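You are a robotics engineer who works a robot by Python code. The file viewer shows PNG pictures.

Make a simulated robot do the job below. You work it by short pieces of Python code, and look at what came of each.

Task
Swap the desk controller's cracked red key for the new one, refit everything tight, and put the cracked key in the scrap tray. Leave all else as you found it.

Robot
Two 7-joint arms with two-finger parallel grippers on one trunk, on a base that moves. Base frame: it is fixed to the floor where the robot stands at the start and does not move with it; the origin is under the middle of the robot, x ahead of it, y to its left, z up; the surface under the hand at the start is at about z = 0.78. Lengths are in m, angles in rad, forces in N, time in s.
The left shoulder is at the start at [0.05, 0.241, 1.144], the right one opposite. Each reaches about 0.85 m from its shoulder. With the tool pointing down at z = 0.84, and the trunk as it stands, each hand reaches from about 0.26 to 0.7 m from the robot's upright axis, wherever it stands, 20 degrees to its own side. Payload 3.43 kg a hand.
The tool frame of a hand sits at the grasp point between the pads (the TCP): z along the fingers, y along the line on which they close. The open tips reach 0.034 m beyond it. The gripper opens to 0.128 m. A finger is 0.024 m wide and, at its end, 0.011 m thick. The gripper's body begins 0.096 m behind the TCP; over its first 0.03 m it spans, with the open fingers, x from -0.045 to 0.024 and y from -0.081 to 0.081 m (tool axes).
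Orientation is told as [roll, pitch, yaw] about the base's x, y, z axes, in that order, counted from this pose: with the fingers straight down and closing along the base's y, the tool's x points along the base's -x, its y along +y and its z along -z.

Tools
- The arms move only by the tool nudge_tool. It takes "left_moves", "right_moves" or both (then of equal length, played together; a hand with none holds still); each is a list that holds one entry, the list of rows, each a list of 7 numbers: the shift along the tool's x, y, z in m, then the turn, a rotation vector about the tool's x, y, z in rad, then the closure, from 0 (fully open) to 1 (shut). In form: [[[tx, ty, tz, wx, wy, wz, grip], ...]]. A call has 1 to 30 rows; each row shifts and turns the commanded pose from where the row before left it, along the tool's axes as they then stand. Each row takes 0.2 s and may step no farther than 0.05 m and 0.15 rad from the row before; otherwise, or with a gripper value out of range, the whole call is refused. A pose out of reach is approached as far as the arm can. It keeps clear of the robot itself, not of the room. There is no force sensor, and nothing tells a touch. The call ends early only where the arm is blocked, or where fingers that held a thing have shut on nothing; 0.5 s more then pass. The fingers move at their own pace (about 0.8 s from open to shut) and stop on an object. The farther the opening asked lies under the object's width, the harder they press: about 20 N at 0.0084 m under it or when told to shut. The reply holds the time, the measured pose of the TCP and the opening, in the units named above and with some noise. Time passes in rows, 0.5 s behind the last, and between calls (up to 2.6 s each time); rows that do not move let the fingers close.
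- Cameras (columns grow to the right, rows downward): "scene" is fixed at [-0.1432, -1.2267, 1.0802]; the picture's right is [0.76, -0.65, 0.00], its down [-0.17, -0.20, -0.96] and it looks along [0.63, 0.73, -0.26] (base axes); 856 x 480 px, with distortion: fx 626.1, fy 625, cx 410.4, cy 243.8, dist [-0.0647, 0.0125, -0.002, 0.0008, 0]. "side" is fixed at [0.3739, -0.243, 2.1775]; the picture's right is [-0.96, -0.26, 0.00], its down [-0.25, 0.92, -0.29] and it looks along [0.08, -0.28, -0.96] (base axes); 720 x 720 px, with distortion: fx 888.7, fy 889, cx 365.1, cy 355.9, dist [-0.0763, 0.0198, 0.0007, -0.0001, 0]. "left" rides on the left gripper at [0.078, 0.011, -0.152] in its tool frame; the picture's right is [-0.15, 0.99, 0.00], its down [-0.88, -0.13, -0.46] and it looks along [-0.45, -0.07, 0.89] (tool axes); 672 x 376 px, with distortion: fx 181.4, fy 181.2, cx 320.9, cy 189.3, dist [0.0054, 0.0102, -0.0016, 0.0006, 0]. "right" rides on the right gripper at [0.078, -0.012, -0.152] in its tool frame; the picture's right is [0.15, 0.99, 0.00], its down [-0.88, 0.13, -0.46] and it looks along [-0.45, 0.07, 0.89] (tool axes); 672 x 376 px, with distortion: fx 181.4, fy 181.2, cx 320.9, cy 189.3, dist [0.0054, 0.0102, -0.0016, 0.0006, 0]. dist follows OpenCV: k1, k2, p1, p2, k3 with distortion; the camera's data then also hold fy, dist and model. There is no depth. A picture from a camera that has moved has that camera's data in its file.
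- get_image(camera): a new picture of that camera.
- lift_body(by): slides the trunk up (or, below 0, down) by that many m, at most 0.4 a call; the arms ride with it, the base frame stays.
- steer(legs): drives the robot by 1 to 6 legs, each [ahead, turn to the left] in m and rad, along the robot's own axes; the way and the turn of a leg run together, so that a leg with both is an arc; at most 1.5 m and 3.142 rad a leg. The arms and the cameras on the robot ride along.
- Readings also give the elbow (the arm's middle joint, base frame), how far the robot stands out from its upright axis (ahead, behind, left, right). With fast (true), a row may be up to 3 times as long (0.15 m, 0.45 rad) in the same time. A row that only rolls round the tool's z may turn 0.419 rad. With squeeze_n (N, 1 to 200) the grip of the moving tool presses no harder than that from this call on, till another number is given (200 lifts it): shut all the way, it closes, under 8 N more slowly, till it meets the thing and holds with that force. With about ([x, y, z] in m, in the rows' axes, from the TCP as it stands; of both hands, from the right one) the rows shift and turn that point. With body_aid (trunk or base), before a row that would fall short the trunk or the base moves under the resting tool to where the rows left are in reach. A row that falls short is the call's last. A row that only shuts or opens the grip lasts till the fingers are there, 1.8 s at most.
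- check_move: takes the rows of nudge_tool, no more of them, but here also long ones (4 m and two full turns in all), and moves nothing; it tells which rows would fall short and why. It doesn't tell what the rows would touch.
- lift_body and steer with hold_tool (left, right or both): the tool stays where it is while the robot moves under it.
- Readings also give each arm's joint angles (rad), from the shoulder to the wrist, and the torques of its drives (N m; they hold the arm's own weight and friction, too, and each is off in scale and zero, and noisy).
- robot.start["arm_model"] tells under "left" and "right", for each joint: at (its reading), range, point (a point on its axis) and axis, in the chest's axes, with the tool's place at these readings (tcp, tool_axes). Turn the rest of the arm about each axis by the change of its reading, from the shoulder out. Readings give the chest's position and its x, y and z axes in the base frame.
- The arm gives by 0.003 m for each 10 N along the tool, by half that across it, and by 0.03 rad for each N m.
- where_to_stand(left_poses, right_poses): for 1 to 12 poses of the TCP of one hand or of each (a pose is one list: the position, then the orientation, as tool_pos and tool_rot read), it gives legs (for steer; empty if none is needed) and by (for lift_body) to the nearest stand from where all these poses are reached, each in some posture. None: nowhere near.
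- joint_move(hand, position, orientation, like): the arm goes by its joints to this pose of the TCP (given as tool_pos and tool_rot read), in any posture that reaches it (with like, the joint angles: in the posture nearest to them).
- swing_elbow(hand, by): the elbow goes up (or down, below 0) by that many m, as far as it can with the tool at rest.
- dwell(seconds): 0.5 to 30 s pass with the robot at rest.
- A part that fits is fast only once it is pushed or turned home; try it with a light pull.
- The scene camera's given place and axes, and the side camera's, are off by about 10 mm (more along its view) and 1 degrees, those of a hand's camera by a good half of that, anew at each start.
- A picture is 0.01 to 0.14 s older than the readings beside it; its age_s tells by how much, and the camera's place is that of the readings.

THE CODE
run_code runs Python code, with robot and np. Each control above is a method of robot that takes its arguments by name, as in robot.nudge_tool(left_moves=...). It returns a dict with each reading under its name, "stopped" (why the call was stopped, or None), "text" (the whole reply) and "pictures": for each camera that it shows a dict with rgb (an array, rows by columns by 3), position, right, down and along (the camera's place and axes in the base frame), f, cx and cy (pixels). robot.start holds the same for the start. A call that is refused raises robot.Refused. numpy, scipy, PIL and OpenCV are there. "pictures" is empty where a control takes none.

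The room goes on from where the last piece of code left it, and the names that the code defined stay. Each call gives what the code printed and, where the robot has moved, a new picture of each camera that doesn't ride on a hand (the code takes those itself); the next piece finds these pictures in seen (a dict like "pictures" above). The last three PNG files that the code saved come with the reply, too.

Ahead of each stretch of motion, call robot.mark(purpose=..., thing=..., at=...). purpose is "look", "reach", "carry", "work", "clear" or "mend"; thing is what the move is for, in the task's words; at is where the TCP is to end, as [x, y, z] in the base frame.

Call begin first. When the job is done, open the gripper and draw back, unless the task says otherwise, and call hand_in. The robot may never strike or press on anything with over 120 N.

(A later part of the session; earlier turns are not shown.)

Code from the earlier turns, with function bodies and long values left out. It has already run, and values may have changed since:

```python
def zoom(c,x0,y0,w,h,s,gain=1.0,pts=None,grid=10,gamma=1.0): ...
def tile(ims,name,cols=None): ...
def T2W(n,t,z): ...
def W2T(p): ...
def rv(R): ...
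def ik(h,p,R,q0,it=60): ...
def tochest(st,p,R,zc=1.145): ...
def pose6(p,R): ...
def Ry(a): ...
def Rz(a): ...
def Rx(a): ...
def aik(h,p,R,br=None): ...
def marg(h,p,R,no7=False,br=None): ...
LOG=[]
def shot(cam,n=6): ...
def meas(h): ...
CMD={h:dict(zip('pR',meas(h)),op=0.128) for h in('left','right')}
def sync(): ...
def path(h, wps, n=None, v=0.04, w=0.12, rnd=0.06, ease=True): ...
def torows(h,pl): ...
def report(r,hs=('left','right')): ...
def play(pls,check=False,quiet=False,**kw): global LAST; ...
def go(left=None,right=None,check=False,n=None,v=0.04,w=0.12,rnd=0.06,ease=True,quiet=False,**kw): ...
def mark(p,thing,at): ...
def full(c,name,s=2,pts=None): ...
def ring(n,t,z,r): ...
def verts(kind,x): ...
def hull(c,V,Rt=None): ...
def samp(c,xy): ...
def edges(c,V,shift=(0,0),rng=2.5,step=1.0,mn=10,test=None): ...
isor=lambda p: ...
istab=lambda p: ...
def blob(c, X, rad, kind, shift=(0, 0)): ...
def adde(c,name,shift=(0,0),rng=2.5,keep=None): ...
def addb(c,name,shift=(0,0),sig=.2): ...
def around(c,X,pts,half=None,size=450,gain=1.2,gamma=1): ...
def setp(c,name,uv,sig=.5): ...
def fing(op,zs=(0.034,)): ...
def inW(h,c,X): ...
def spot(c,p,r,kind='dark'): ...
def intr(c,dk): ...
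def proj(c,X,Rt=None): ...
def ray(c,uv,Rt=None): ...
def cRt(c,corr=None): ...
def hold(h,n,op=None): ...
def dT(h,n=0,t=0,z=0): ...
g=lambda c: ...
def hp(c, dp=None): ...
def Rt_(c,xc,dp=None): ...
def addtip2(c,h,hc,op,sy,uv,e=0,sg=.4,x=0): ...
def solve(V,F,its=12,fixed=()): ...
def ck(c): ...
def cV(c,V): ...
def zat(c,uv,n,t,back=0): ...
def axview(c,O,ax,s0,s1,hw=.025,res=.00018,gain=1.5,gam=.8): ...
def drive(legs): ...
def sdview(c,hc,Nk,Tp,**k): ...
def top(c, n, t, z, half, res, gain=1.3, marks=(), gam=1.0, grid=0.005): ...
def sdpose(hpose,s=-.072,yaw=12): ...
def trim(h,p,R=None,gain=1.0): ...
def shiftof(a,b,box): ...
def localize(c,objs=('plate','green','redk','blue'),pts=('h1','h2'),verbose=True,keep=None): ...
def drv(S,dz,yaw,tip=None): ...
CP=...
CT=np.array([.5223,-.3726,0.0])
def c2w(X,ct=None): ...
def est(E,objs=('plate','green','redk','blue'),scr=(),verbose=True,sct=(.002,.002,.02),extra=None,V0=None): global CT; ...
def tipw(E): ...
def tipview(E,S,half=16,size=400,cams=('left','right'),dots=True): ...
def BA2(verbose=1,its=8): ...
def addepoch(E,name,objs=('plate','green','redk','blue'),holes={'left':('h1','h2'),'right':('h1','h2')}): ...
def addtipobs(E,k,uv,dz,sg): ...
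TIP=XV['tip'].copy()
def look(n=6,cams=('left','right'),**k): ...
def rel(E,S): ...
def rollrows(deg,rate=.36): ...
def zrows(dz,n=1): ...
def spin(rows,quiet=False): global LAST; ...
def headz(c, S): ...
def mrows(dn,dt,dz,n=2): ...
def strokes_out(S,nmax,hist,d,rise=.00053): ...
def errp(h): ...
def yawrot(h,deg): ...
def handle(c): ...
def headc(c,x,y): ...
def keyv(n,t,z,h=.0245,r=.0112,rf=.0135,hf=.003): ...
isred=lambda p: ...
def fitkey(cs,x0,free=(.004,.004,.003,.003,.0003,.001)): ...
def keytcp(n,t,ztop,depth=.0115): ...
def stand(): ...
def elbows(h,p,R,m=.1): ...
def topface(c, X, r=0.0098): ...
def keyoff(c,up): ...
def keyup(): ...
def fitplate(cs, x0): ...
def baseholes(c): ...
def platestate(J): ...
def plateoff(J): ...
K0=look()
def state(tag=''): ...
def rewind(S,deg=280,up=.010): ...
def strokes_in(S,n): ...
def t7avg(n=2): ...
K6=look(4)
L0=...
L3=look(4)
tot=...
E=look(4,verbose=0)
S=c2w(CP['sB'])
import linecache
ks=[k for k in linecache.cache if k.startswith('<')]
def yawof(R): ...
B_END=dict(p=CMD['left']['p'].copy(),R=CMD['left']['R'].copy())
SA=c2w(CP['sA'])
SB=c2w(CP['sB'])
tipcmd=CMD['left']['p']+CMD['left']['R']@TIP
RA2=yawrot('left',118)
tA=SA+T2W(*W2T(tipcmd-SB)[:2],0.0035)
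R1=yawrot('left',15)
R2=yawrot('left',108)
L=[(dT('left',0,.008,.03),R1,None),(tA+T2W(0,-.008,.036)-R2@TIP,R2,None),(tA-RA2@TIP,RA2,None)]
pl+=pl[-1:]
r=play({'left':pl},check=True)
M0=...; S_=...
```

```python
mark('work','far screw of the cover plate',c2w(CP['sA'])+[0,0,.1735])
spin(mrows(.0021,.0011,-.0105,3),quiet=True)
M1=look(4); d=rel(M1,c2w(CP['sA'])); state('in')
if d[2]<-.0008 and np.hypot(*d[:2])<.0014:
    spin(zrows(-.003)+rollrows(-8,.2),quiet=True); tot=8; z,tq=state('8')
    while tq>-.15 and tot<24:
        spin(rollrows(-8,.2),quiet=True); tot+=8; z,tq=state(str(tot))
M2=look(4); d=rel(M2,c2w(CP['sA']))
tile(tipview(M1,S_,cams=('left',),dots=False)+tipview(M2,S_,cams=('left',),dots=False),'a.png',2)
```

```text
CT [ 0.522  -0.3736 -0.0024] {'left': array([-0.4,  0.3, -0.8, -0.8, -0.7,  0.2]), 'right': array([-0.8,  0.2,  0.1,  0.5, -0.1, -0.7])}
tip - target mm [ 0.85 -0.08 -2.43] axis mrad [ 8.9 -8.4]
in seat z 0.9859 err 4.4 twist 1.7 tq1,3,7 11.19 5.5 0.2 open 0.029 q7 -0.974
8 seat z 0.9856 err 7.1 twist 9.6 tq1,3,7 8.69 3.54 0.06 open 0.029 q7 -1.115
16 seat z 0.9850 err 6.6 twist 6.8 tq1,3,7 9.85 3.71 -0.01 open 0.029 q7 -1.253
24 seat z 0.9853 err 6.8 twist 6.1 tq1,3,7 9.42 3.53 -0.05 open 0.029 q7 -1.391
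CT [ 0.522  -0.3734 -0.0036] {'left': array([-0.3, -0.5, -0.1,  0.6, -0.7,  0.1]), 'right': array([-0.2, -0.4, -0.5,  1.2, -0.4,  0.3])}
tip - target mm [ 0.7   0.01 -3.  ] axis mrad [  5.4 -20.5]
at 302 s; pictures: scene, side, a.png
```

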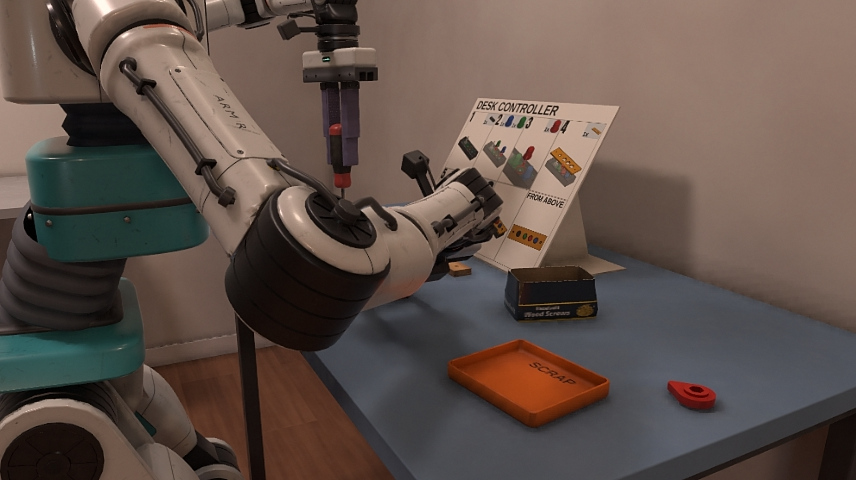

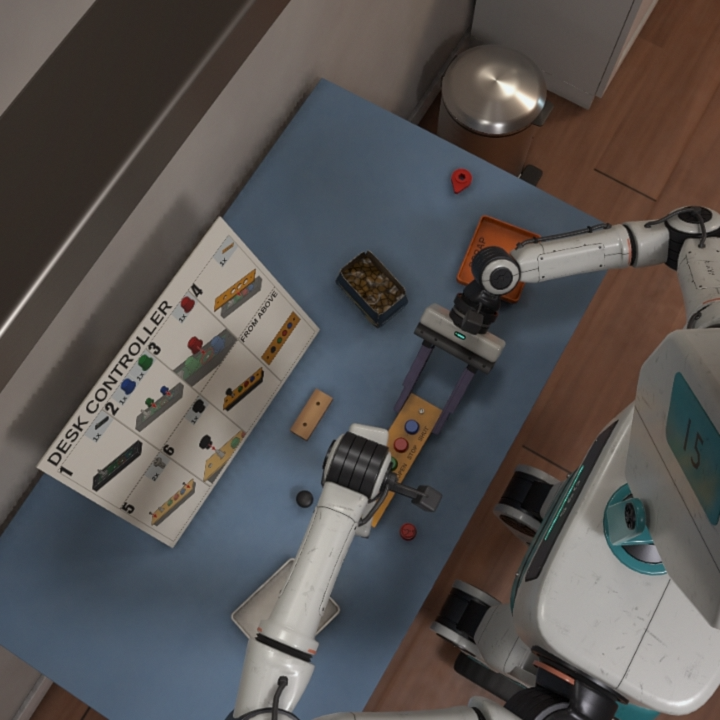

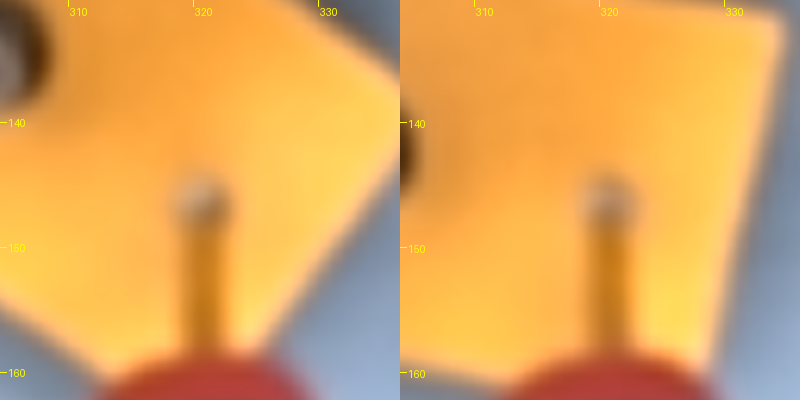

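```python
prev=tq
while tq>-.17 and tot<56:
    spin(rollrows(-8,.2),quiet=True); tot+=8; z,tq=state(str(tot))
    if tq>prev+.04: break
    prev=tq
M3=look(4); d=rel(M3,c2w(CP['sA'])); print(handle(M3['left']))
tile([zoom(E_['left'],285,135,80,100,5,1.5) for E_ in(M1,M2,M3)],'a.png',3)
```

```text
32 seat z 0.9849 err 6.4 twist 7.2 tq1,3,7 8.8 3.3 -0.03 open 0.029 q7 -1.527
40 seat z 0.9831 err 4.6 twist 11.1 tq1,3,7 9.18 3.05 -0.05 open 0.029 q7 -1.665
48 seat z 0.9850 err 6.5 twist 12.1 tq1,3,7 9.19 3.7 -0.25 open 0.029 q7 -1.801
CT [ 0.522  -0.3733 -0.0058] {'left': array([-0.2, -0.1,  0.4,  0.2, -0.3,  0.1]), 'right': array([ 0.1, -0.5, -0.9,  1.1, -0.3,  0.4])}
tip - target mm [ 0.79 -0.16 -3.35] axis mrad [  4.3 -18.4]
(165.2, 182.95, 223.65)
at 304 s; pictures: scene, side, a.png
```

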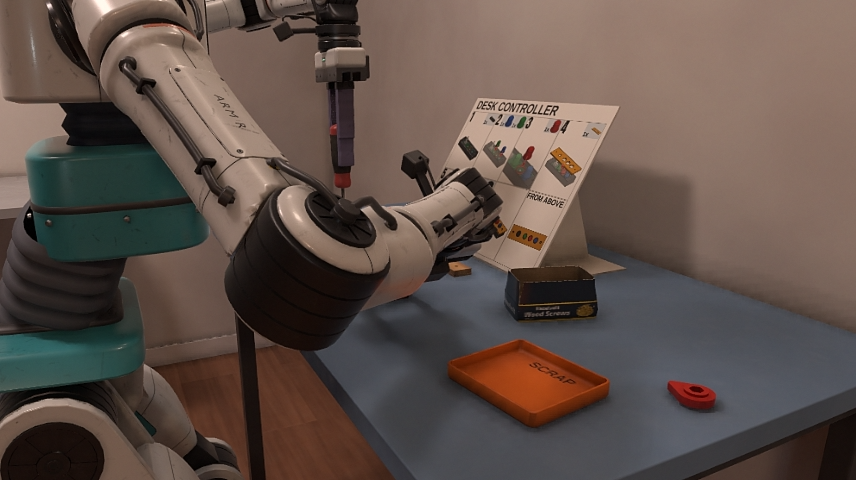

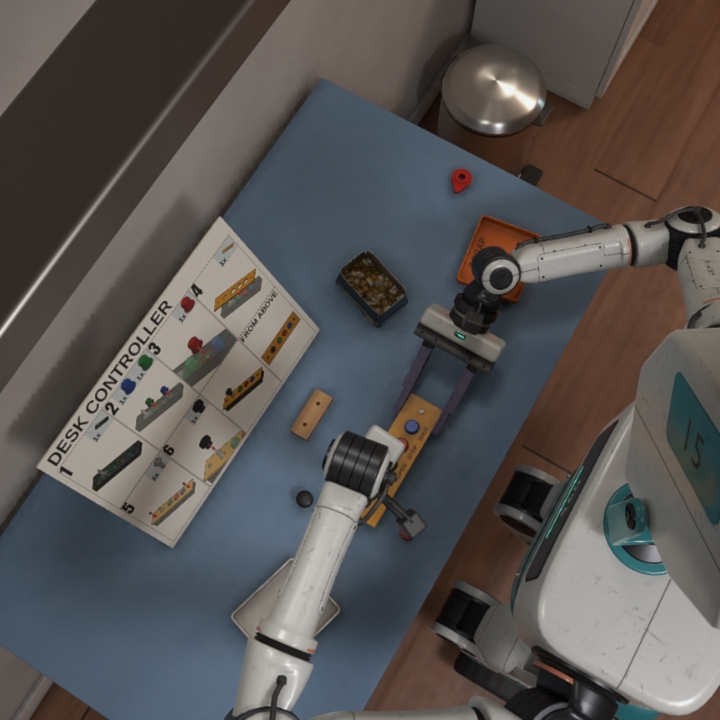

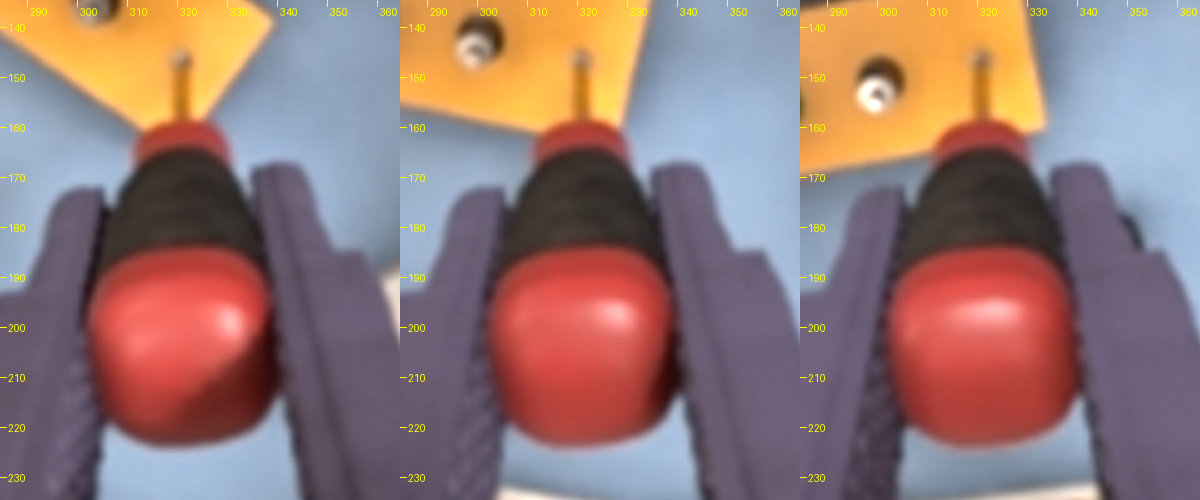

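```python
r=robot.get_image(camera='left'); print({k:v for k,v in r.items() if k!='pictures'})
print([round(float(meas('left')[0][2]),4) for i in range(12)])
print(LAST['text'])
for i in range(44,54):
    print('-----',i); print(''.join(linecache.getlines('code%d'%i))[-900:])
```

```text
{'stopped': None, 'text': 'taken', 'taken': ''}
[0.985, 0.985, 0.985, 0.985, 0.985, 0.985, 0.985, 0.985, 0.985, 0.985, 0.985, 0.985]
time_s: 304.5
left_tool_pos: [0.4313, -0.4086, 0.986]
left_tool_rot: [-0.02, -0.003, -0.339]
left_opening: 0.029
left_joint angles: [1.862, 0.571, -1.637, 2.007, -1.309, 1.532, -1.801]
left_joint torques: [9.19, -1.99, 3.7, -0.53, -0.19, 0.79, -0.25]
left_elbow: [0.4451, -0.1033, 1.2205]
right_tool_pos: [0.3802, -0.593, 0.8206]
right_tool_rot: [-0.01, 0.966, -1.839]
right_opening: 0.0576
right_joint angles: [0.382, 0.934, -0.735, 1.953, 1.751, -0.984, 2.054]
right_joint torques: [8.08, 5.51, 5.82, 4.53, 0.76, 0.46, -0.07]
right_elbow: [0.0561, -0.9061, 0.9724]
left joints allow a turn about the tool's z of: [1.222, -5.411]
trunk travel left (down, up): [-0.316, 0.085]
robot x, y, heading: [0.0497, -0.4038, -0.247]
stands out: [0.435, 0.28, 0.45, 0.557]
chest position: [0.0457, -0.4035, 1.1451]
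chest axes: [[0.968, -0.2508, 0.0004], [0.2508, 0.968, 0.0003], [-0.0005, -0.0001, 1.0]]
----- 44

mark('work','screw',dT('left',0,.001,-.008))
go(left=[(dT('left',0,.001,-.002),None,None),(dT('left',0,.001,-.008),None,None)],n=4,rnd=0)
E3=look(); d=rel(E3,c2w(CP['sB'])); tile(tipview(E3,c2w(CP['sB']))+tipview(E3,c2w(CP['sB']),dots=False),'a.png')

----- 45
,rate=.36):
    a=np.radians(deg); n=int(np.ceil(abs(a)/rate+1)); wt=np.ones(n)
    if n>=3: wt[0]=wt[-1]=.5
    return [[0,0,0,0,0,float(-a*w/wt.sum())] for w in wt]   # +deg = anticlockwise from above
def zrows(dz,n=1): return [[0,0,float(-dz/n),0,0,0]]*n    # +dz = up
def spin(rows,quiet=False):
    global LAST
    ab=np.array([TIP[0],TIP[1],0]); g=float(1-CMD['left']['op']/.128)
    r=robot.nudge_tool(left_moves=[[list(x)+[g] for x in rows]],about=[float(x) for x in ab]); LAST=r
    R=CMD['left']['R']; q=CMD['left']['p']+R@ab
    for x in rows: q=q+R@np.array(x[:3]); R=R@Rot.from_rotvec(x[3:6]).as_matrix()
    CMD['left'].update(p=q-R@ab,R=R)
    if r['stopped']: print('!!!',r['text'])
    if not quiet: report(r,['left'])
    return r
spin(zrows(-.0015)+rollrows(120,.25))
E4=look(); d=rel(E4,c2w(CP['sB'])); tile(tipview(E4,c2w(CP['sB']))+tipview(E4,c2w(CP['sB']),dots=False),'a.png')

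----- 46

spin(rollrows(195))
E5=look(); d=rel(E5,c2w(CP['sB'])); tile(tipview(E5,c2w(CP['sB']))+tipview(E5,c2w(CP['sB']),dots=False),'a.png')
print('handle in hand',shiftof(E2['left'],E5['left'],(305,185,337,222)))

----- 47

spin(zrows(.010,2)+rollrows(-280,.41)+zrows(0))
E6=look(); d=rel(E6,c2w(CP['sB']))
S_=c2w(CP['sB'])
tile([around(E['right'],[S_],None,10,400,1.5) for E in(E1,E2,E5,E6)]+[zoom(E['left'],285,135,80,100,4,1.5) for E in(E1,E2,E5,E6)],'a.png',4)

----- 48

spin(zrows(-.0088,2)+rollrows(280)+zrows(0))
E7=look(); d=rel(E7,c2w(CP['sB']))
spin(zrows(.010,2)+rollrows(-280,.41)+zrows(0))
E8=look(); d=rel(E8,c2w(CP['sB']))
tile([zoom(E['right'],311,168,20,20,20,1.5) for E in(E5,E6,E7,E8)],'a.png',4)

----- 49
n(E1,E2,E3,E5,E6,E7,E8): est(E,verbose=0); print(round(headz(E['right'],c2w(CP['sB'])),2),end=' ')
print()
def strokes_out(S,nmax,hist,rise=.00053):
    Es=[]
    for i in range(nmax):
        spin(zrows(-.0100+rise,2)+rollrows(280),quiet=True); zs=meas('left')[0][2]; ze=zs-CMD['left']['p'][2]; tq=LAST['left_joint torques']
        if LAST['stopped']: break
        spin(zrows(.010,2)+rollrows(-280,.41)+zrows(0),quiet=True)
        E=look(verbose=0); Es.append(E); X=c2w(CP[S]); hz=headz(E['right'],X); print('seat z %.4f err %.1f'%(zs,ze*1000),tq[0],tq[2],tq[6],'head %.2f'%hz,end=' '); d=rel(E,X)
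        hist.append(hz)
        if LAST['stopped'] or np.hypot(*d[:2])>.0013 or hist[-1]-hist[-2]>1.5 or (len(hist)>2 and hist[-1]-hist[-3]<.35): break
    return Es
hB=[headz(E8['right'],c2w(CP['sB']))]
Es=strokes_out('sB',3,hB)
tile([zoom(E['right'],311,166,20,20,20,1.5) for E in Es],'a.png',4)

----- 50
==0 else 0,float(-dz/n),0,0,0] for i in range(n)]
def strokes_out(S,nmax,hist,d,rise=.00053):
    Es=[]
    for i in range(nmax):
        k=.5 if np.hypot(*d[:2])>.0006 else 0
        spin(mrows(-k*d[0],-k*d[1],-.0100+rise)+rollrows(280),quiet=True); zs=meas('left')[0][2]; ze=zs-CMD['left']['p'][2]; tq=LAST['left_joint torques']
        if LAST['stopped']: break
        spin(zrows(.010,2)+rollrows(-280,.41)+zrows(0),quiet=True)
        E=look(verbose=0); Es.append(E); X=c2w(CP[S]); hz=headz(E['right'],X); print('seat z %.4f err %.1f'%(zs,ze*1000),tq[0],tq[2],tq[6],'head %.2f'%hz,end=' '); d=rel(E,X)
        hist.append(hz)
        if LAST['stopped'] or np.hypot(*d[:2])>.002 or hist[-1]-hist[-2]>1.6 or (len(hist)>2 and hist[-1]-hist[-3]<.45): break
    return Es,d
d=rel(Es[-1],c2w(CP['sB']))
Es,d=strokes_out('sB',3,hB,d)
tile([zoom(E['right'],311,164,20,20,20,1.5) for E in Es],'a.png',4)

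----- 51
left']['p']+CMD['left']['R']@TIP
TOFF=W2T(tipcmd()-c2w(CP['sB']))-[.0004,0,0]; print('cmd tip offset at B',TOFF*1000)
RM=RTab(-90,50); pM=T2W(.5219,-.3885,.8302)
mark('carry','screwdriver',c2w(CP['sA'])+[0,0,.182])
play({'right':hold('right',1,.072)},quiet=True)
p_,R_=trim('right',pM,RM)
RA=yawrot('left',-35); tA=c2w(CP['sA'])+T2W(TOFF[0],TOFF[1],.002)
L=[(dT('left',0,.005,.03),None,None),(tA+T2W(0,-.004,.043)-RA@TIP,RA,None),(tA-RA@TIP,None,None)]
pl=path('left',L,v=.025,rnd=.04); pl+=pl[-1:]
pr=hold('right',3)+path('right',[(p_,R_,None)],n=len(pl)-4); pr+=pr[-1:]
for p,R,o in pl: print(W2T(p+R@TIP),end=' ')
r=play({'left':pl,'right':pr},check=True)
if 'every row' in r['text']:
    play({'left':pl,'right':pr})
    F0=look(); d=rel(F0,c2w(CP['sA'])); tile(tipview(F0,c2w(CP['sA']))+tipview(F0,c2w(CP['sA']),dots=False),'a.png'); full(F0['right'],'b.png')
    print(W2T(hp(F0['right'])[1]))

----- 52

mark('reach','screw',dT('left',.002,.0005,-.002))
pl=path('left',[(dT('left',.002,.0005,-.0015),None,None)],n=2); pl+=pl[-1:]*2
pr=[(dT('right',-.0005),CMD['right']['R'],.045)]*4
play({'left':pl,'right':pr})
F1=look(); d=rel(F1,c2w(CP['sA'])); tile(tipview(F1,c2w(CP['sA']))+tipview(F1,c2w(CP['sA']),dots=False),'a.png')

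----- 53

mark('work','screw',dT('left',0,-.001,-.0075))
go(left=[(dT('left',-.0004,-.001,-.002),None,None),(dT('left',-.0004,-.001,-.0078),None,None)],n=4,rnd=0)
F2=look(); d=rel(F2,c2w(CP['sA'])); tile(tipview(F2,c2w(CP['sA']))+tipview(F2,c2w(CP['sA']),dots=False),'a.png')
at 304 s; pictures: none, as the robot has not moved
```

```python
for nm in ['E2','F2','K0','K5','K6','L0','L3','M0','M1','M2','M3']:
    E_=globals()[nm]; print(nm,handle(E_['left']),shiftof(K0['left'],E_['left'],(305,185,337,222)))
M3b={'left':shot('left',24)}
tile([zoom(E_['left'],304,156,34,34,10,3.2) for E_ in(K0,K6,L0,L3,M0,M1,M2,M3b)],'a.png',4)
for l in LOG:
    x=W2T(l[1])
    if l[0]=='left' and .98<x[2]<.992: print(x.round(4),round(yawof(l[2]),1),'read z',l[3][2])
```

```text
E2 (165.2, 183.35, 223.65) (0.6977, array([ 0.2268, -0.1987], dtype=float32))
F2 (165.1, 183.35, 223.8) (0.4812, array([-0.9094, -0.9372], dtype=float32))
K0 (164.65, 183.4, 224.75) (1.0, array([-0., -0.], dtype=float32))
K5 (165.1, 183.25, 223.95) (0.5761, array([-0.1631, -1.3531], dtype=float32))
K6 (165.4, 183.2, 223.4) (0.535, array([ 0.6286, -1.1842], dtype=float32))
L0 (164.7, 183.3, 224.85) (0.7583, array([0.0723, 0.2848], dtype=float32))
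L3 (164.85, 182.95, 223.55) (0.6686, array([-0.0006, -0.5653], dtype=float32))
M0 (165.35, 182.95, 223.2) (0.4781, array([ 0.6431, -1.5071], dtype=float32))
M1 (165.35, 182.95, 223.2) (0.4735, array([ 0.6008, -1.5113], dtype=float32))
M2 (165.15, 182.95, 223.55) (0.5672, array([ 0.6071, -2.084 ], dtype=float32))
M3 (165.2, 182.95, 223.65) (0.545, array([ 0.0714, -1.7693], dtype=float32))
[ 0.5209 -0.4598  0.9859] -64.8 read z 0.9872
[ 0.5191 -0.459   0.9865] 54.7 read z 0.9852
[ 0.5205 -0.462   0.987 ] -110.1 read z 0.9859
[ 0.5223 -0.4598  0.9916] -30.1 read z 0.9921
[ 0.5218 -0.4621  0.9872] -110.1 read z 0.9869
[ 0.5245 -0.2846  0.9867] -64.9 read z 0.9868
[ 0.5227 -0.2857  0.9859] -109.7 read z 0.9857
[ 0.5229 -0.2861  0.9869] -109.8 read z 0.9862
[ 0.5227 -0.2858  0.9886] -104.4 read z 0.9883
[ 0.523  -0.2868  0.99  ] -104.4 read z 0.9904
[ 0.5241 -0.2841  0.988 ] -29.7 read z 0.9882
[ 0.5213 -0.4636  0.9892] -121.8 read z 0.9896
at 304 s; pictures: a.png
```

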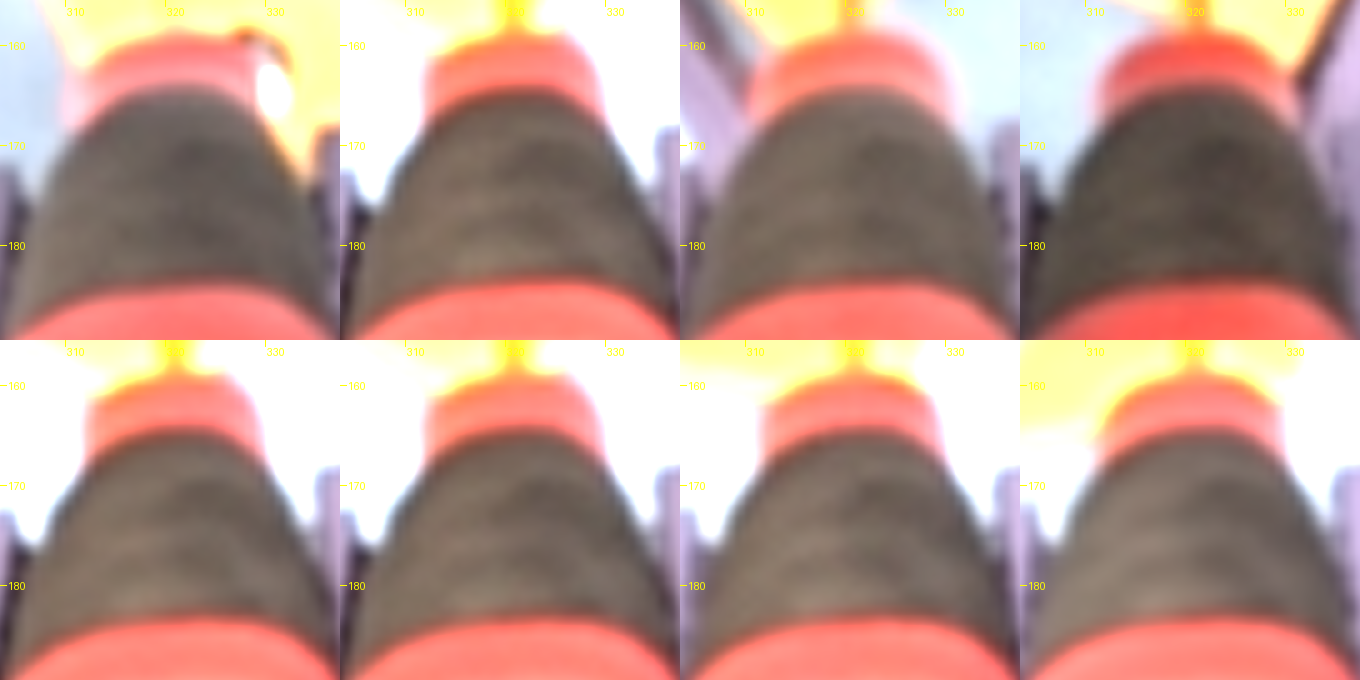

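```python
spin(zrows(-.0035,2),quiet=True); z,tq=state('pressed'); print(LAST['left_tool_pos'])
prev=tq
for k in range(3):
    spin(rollrows(-8,.2),quiet=True); tot+=8; z,tq=state(str(tot)); print('    ',LAST['left_tool_pos'],LAST['left_joint torques'])
    if tq<-.42 or (k and tq>prev+.1): break
    prev=tq
M4=look(4); d=rel(M4,c2w(CP['sA'])); print(handle(M4['left']))
tile([zoom(E_['left'],285,135,80,100,5,1.5) for E_ in(M3,M4)],'a.png',3)
```

```text
pressed seat z 0.9866 err 11.6 twist 10.8 tq1,3,7 6.67 1.42 -0.2 open 0.029 q7 -1.799
[0.4302, -0.4087, 0.9854]
56 seat z 0.9859 err 10.9 twist 9.0 tq1,3,7 7.1 1.48 -0.08 open 0.029 q7 -1.937
     [0.4306, -0.4089, 0.9853] [7.1, -2.34, 1.48, 0.3, -0.31, 0.58, -0.08]
64 seat z 0.9861 err 11.1 twist 12.3 tq1,3,7 6.67 0.73 -0.08 open 0.029 q7 -2.07
     [0.4306, -0.4091, 0.9853] [6.67, -2.25, 0.73, 0.51, -0.32, 0.53, -0.08]
72 seat z 0.9863 err 11.3 twist 10.1 tq1,3,7 6.65 0.82 -0.05 open 0.029 q7 -2.213
     [0.4315, -0.4083, 0.9852] [6.65, -1.32, 0.82, 0.3, -0.86, 0.36, -0.05]
CT [ 0.522  -0.3737 -0.0076] {'left': array([ 0.7,  0.1,  0.6, -0.3,  0.8, -0.3]), 'right': array([-0.4, -0.7, -0.8,  1.1, -0.4, -0. ])}
tip - target mm [ 0.89  0.44 -2.37] axis mrad [  2.7 -14.4]
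(165.15, 182.95, 223.5)
at 307 s; pictures: scene, side, a.png
```

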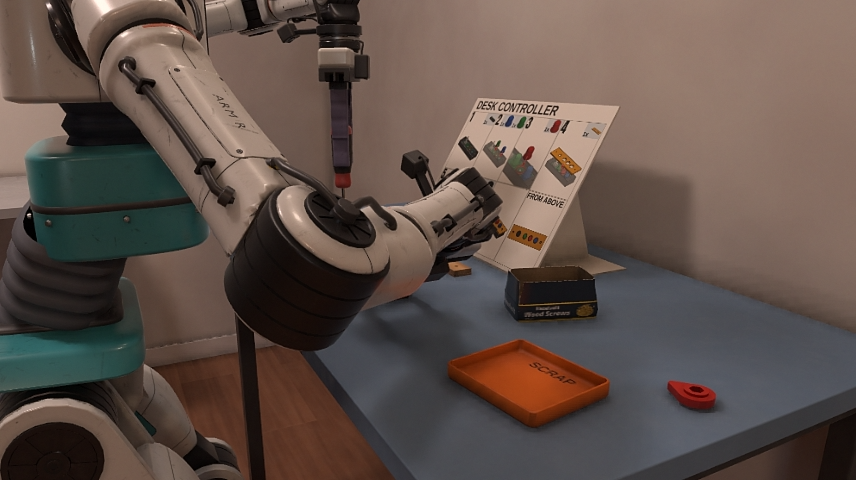

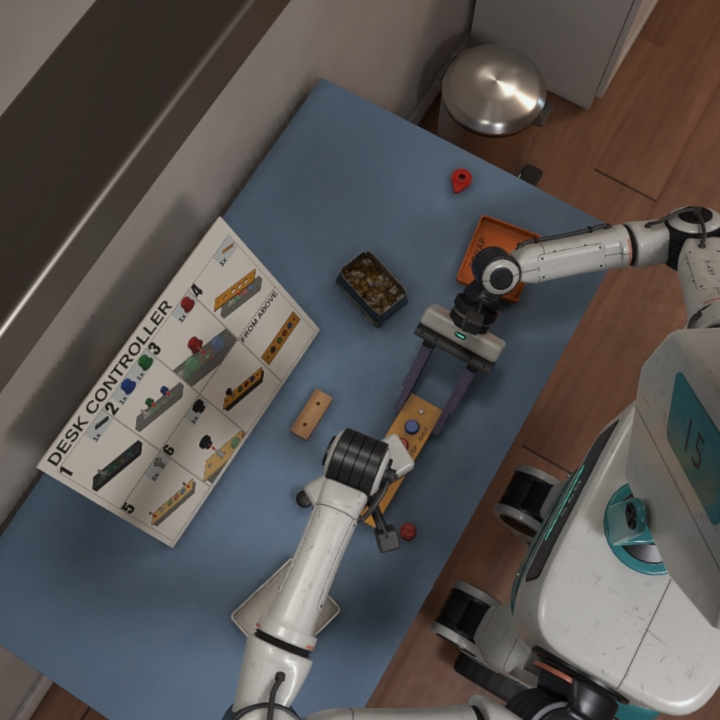

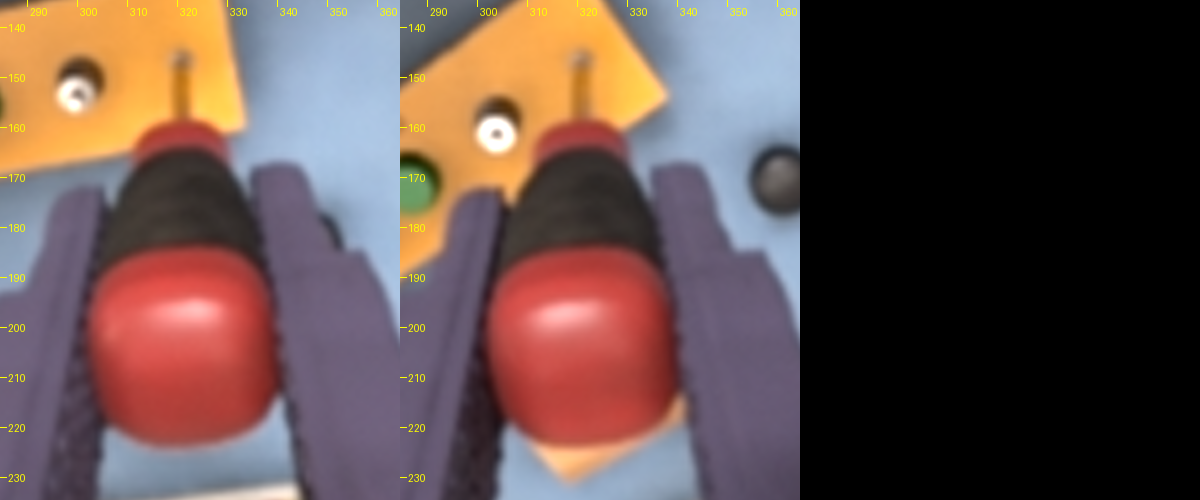

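```python
SB=c2w(CP['sB'])
mark('reach','near screw of the cover plate',SB+[0,0,.185])
spin(zrows(.018,2),quiet=True)
RB3=yawrot('left',144); print(yawof(RB3))
tB=B_END['p']+B_END['R']@TIP+T2W(.0003,0,.0135)
R1=yawrot('left',18); R2=yawrot('left',128)
L=[(dT('left',0,-.004,.033),R1,None),(tB+T2W(0,.02,.032)-R2@TIP,R2,None),(tB-RB3@TIP,RB3,None)]
pl=path('left',L,v=.025,w=.14,rnd=.03); pl+=pl[-1:]
print([tuple(map(float,W2T(p+R@TIP)[1:].round(3))) for p,R,o in pl])
r=play({'left':pl},check=True)
if 'every row' in r['text']:
    play({'left':pl})
    N0=look(); d=rel(N0,c2w(CP['sB'])); S_=c2w(CP['sB']); tile(tipview(N0,S_)+tipview(N0,S_,dots=False),'a.png',2)
```

```text
114.99999999999987
[(-0.284, 0.823), (-0.285, 0.836), (-0.288, 0.848), (-0.298, 0.85), (-0.309, 0.849), (-0.319, 0.849), (-0.33, 0.849), (-0.341, 0.849), (-0.352, 0.849), (-0.362, 0.849), (-0.373, 0.849), (-0.384, 0.848), (-0.394, 0.848), (-0.405, 0.848), (-0.416, 0.848), (-0.426, 0.848), (-0.437, 0.847), (-0.447, 0.836), (-0.455, 0.823), (-0.46, 0.816), (-0.46, 0.816)]
21 rows: every row is in reach
t 312.3 stopped None chest [0.0463, -0.404, 1.1449]
left T [ 0.5187 -0.4604  0.9984] err mm [-0.18 -0.59  6.41] mrad [-7.   3.7  2.8] open 0.029
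   q [2.107, -0.052, -1.847, 1.55, -1.009, 1.312, 0.312] tq [13.24, 1.93, 5.98, -3.56, -0.18, 0.12, 0.08]
CT [ 0.5205 -0.3734  0.0056] {'left': array([-0.6,  0.2, -0.3,  0.4, -0.4, -0.5]), 'right': array([-0.1, -0.7, -0.2, -0. , -0.5,  0.3])}
tip - target mm [-1.23 -0.61  9.44] axis mrad [-3.9 -7.6]
at 312 s; pictures: scene, side, a.png
```

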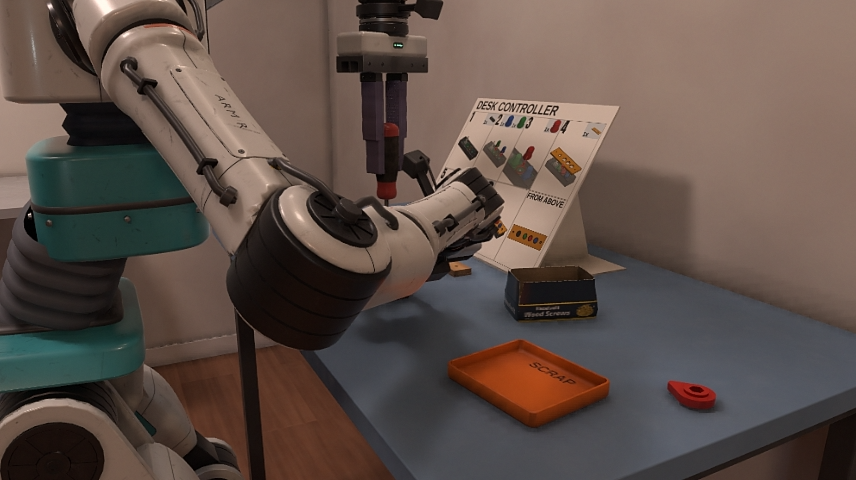

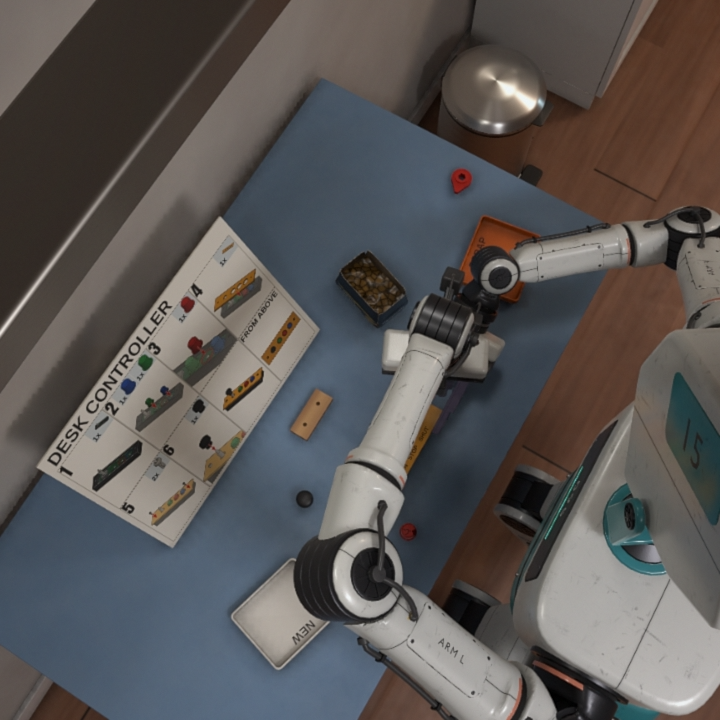

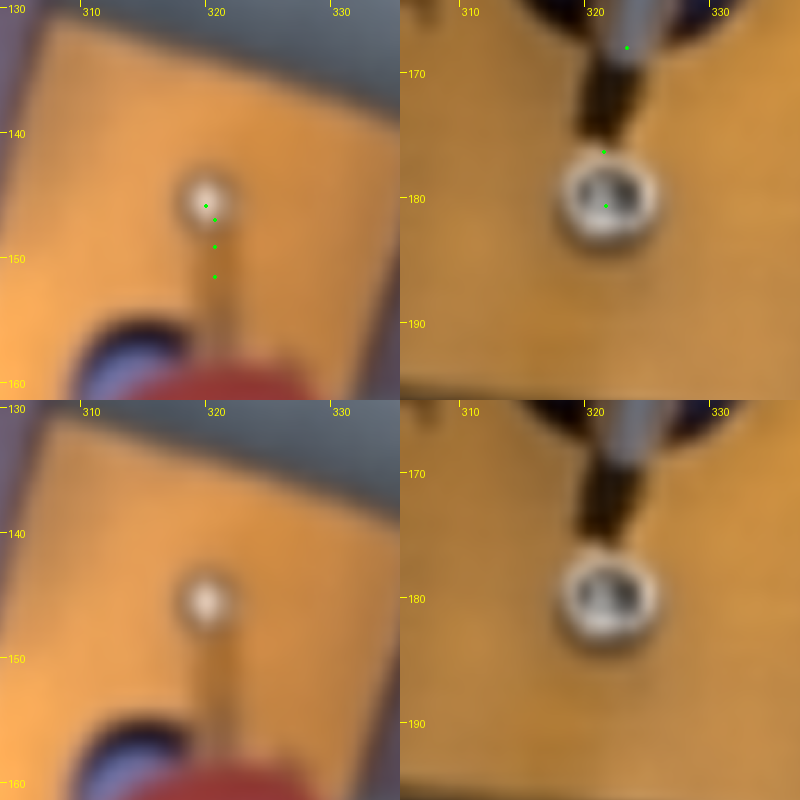

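```python
mark('work','near screw of the cover plate',c2w(CP['sB'])+[0,0,.1735])
spin(mrows(.0007,.0002,-.0135,3),quiet=True)
N1=look(4); d=rel(N1,c2w(CP['sB'])); state('in')
if d[2]<-.0008 and np.hypot(*d[:2])<.0015:
    spin(zrows(-.0035)+rollrows(-16,.2),quiet=True); tot=16; z,tq=state('16'); prev=tq
    while tq>-.27 and tot<48:
        spin(rollrows(-8,.2),quiet=True); tot+=8; z,tq=state(str(tot))
        if tq>prev+.08: break
        prev=tq
N2=look(4); d=rel(N2,c2w(CP['sB']))
tile(tipview(N1,S_,dots=False)+tipview(N2,S_,dots=False),'a.png',2)
```

```text
CT [ 0.5204 -0.3734  0.0071] {'left': array([-0.5, -0.1, -0.4,  0.7, -0.5, -0.3]), 'right': array([ 0.1, -0.7,  0.2, -0.1,  0.1,  0.4])}
tip - target mm [ 0.39  0.17 -2.68] axis mrad [-3.  -6.5]
in seat z 0.9861 err 7.6 twist 1.5 tq1,3,7 12.08 5.3 0.17 open 0.029 q7 0.316
16 seat z 0.9857 err 10.7 twist 11.0 tq1,3,7 8.98 4.06 -0.22 open 0.029 q7 0.072
24 seat z 0.9859 err 10.9 twist 15.5 tq1,3,7 9.21 3.56 -0.25 open 0.029 q7 -0.052
32 seat z 0.9854 err 10.4 twist 14.4 tq1,3,7 9.55 4.31 -0.28 open 0.029 q7 -0.178
CT [ 0.521  -0.3732  0.0041] {'left': array([-0. , -0.8,  0.6,  1.3,  0.1, -0. ]), 'right': array([ 0.5, -0.5, -0.9,  0.2, -0.2,  1. ])}
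tip - target mm [ 0.35 -0.15 -3.08] axis mrad [ 8.3 -4.8]
at 317 s; pictures: scene, side, a.png
```

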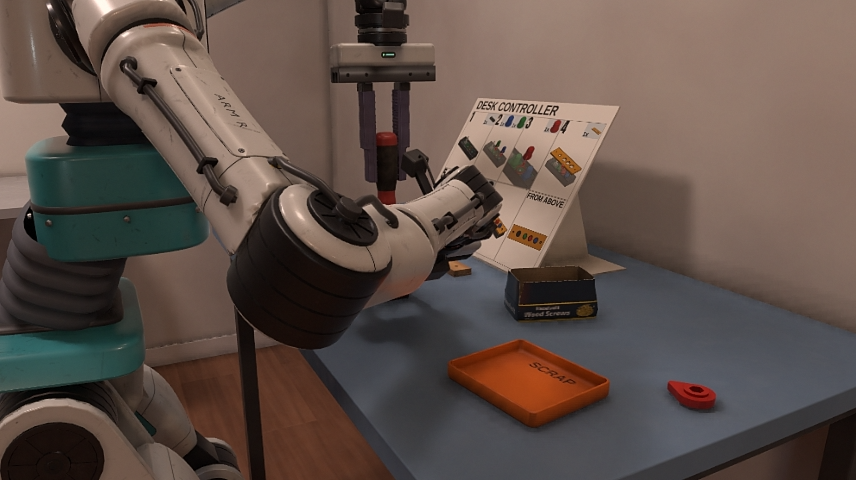

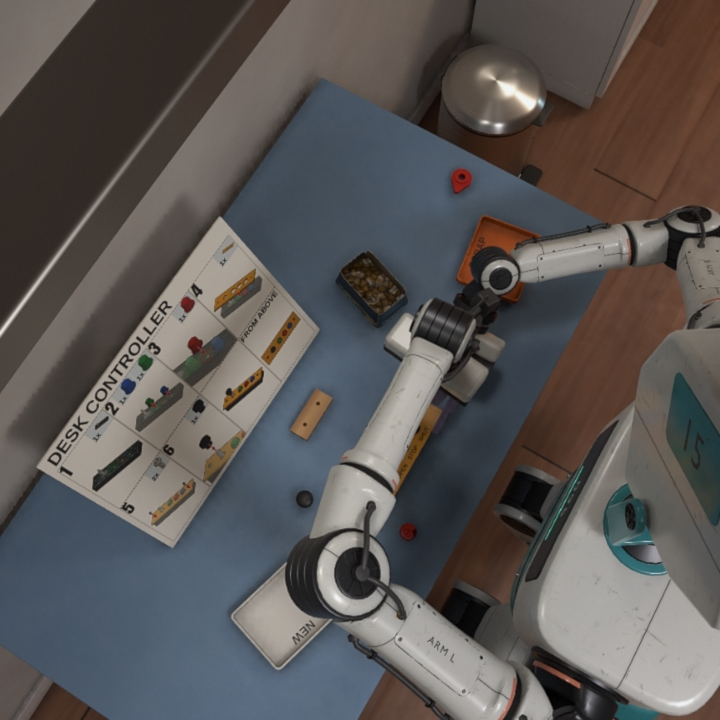

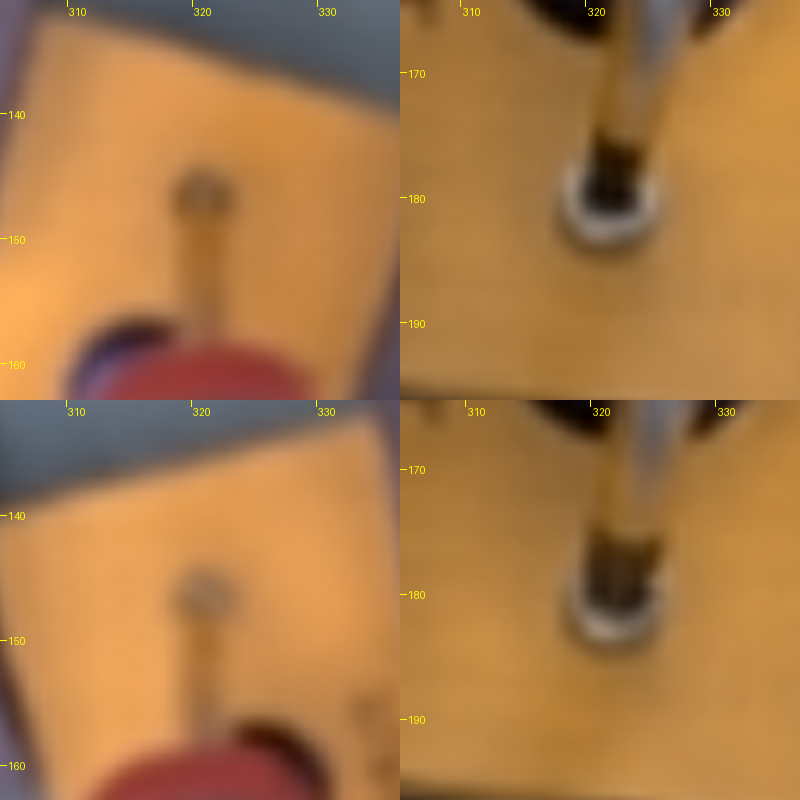

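```python
prev=tq
for k in range(2):
    spin(rollrows(-8,.2),quiet=True); tot+=8; z,tq=state(str(tot))
    if tq>prev+.08 or tq<-.40: break
    prev=tq
```

```text
40 seat z 0.9857 err 10.8 twist 19.4 tq1,3,7 9.28 3.78 -0.28 open 0.029 q7 -0.309
48 seat z 0.9852 err 10.2 twist 16.9 tq1,3,7 9.31 3.61 -0.34 open 0.029 q7 -0.463
at 321 s; pictures: scene, side
```

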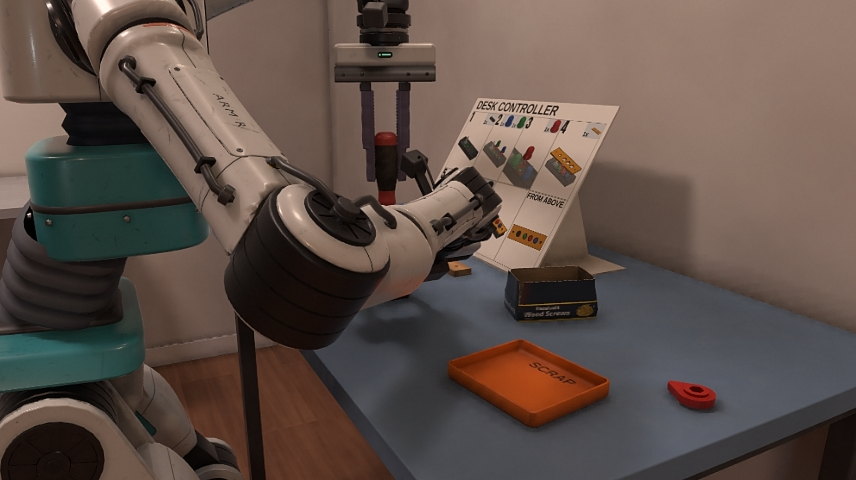

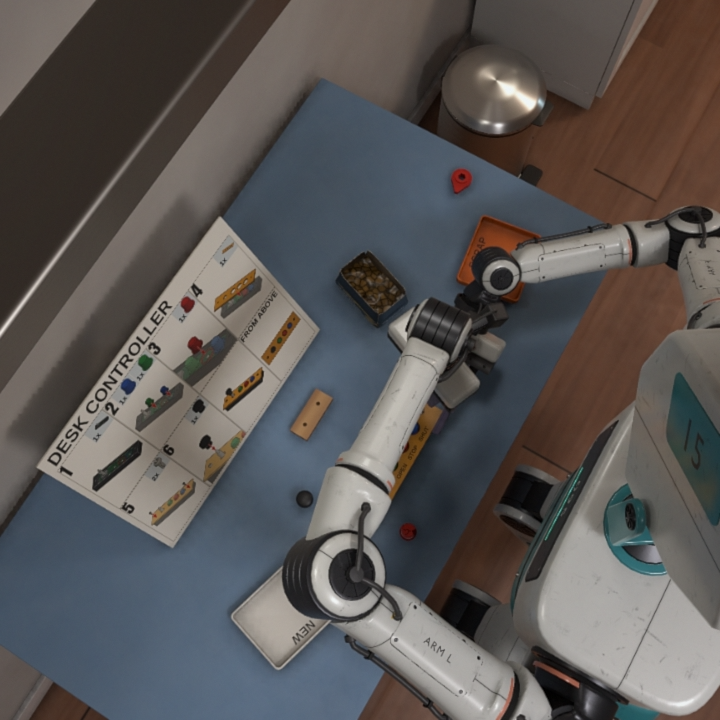

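```python
prev=tq
for k in range(5):
    spin(rollrows(-10,.2),quiet=True); tot+=10; z,tq=state(str(tot))
    if tq>prev+.08 or tq<-.48: break
    prev=tq
N3=look(4); d=rel(N3,c2w(CP['sB'])); print(handle(N3['left']))
tile([zoom(E_['left'],304,156,34,34,10,3.2) for E_ in(N0,N2,N3)]+[zoom(E_['right'],311,166,20,20,17,1.5) for E_ in(N0,N2,N3)],'a.png',3)
```

```text
58 seat z 0.9865 err 11.6 twist 17.9 tq1,3,7 8.34 3.33 -0.34 open 0.029 q7 -0.621
68 seat z 0.9859 err 10.9 twist 22.9 tq1,3,7 9.57 3.87 -0.38 open 0.029 q7 -0.782
78 seat z 0.9862 err 11.3 twist 16.1 tq1,3,7 9.29 3.97 -0.38 open 0.029 q7 -0.955
88 seat z 0.9851 err 10.2 twist 19.0 tq1,3,7 8.78 3.41 -0.47 open 0.029 q7 -1.122
98 seat z 0.9854 err 10.4 twist 22.6 tq1,3,7 9.16 2.72 -0.48 open 0.029 q7 -1.292
CT [ 0.5222 -0.3736 -0.0131] {'left': array([-0.7,  0.7,  1.2, -1.2, -0.6, -0.3]), 'right': array([-0.5,  0.6, -1.1,  0.1,  0.1, -0.4])}
tip - target mm [-0.13 -0.45 -3.33] axis mrad [ 1.4 -7. ]
(165.1, 182.7, 223.35)
at 325 s; pictures: scene, side, a.png
```

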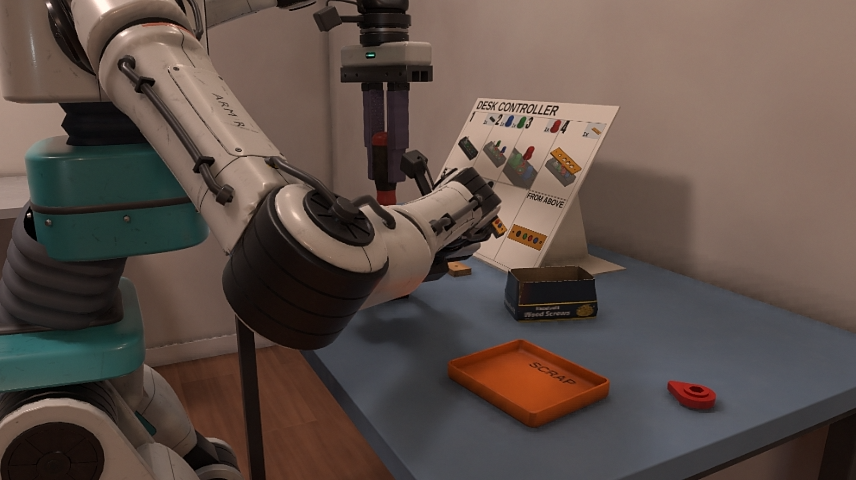

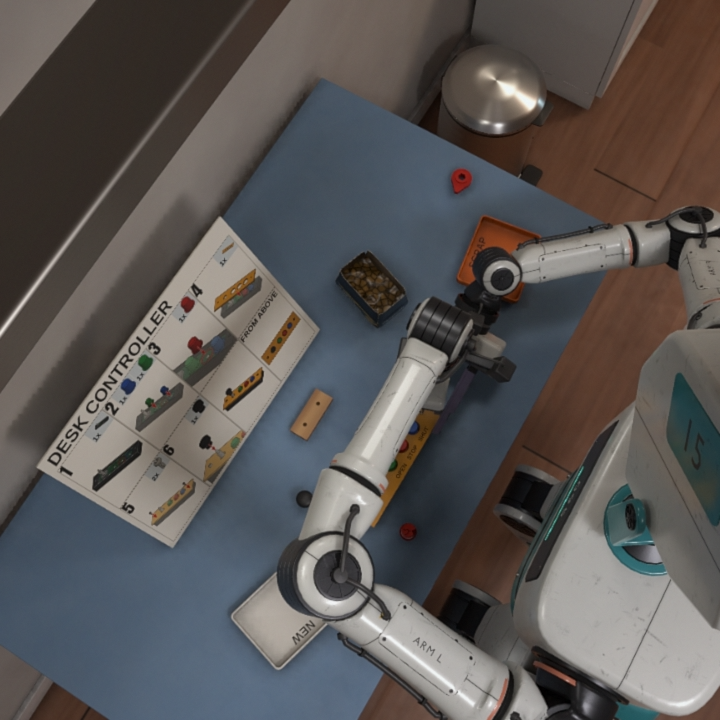

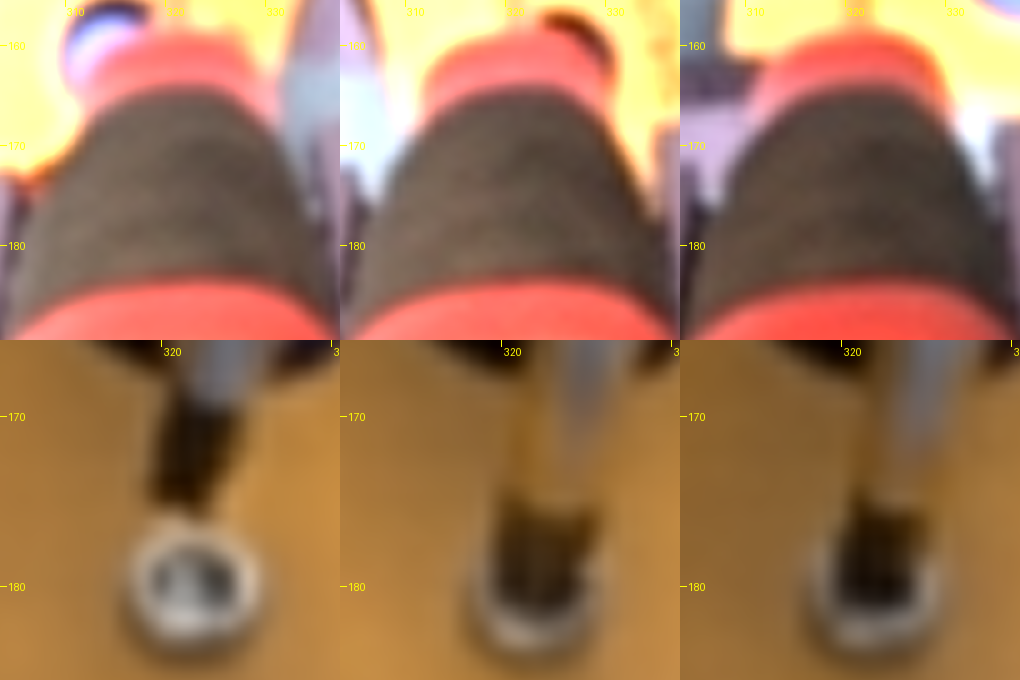

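```python
CTs=CT.copy()
for nm in ['K1','K2','K3','K4','K5','K6','L3','M1','M2','M3','M4','N1','N2','N3']:
    E_=globals()[nm]; est(E_,verbose=0); print(nm,round(yawof(hp(E_['left'])[0])),end=' '); rel(E_,c2w(CP['sA' if nm[0] in 'KM' else 'sB']))
tile([zoom(globals()[nm]['left'],314,140,14,14,18,1.2) for nm in ['K3','K4','K5','K6','M1','M2','M3','M4','L3','N1','N2','N3']],'a.png',4)
tile([zoom(globals()[nm]['right'],317,108,20,20,15,1.5) for nm in ['F2','K2','K3','K4','K5','K6']],'b.png',3)
print(CT,CTs)
```

```text
K1 -104 tip - target mm [-0.42  0.42  1.22] axis mrad [-3.  -6.2]
K2 -30 tip - target mm [ 1.12 -0.28 -0.55] axis mrad [-2.8 -9. ]
K3 -30 tip - target mm [ 0.76  0.17 -1.91] axis mrad [ 4.2 -9.6]
K4 -75 tip - target mm [ 0.55  0.4  -2.51] axis mrad [ 3.9 -7.5]
K5 106 tip - target mm [ 0.96  1.02 -2.63] axis mrad [ 2.7 -3.1]
K6 46 tip - target mm [ 1.07  0.47 -2.87] axis mrad [ 8.9 -5.5]
L3 -57 tip - target mm [-0.26 -0.35 -2.48] axis mrad [  4.5 -10.4]
M1 43 tip - target mm [ 0.85 -0.09 -2.43] axis mrad [ 8.9 -8.4]
M2 19 tip - target mm [ 0.71  0.01 -3.  ] axis mrad [  5.4 -20.5]
M3 -4 tip - target mm [ 0.79 -0.16 -3.35] axis mrad [  4.3 -18.4]
M4 -28 tip - target mm [ 0.89  0.44 -2.37] axis mrad [  2.7 -14.4]
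N1 115 tip - target mm [ 0.42  0.19 -2.71] axis mrad [-3.  -6.5]
N2 84 tip - target mm [ 0.34 -0.14 -3.07] axis mrad [ 8.4 -4.8]
N3 18 tip - target mm [-0.13 -0.45 -3.33] axis mrad [ 1.4 -7. ]
[ 0.5222 -0.3736 -0.0131] [ 0.5222 -0.3736 -0.0131]
at 325 s; pictures: a.png, b.png
```

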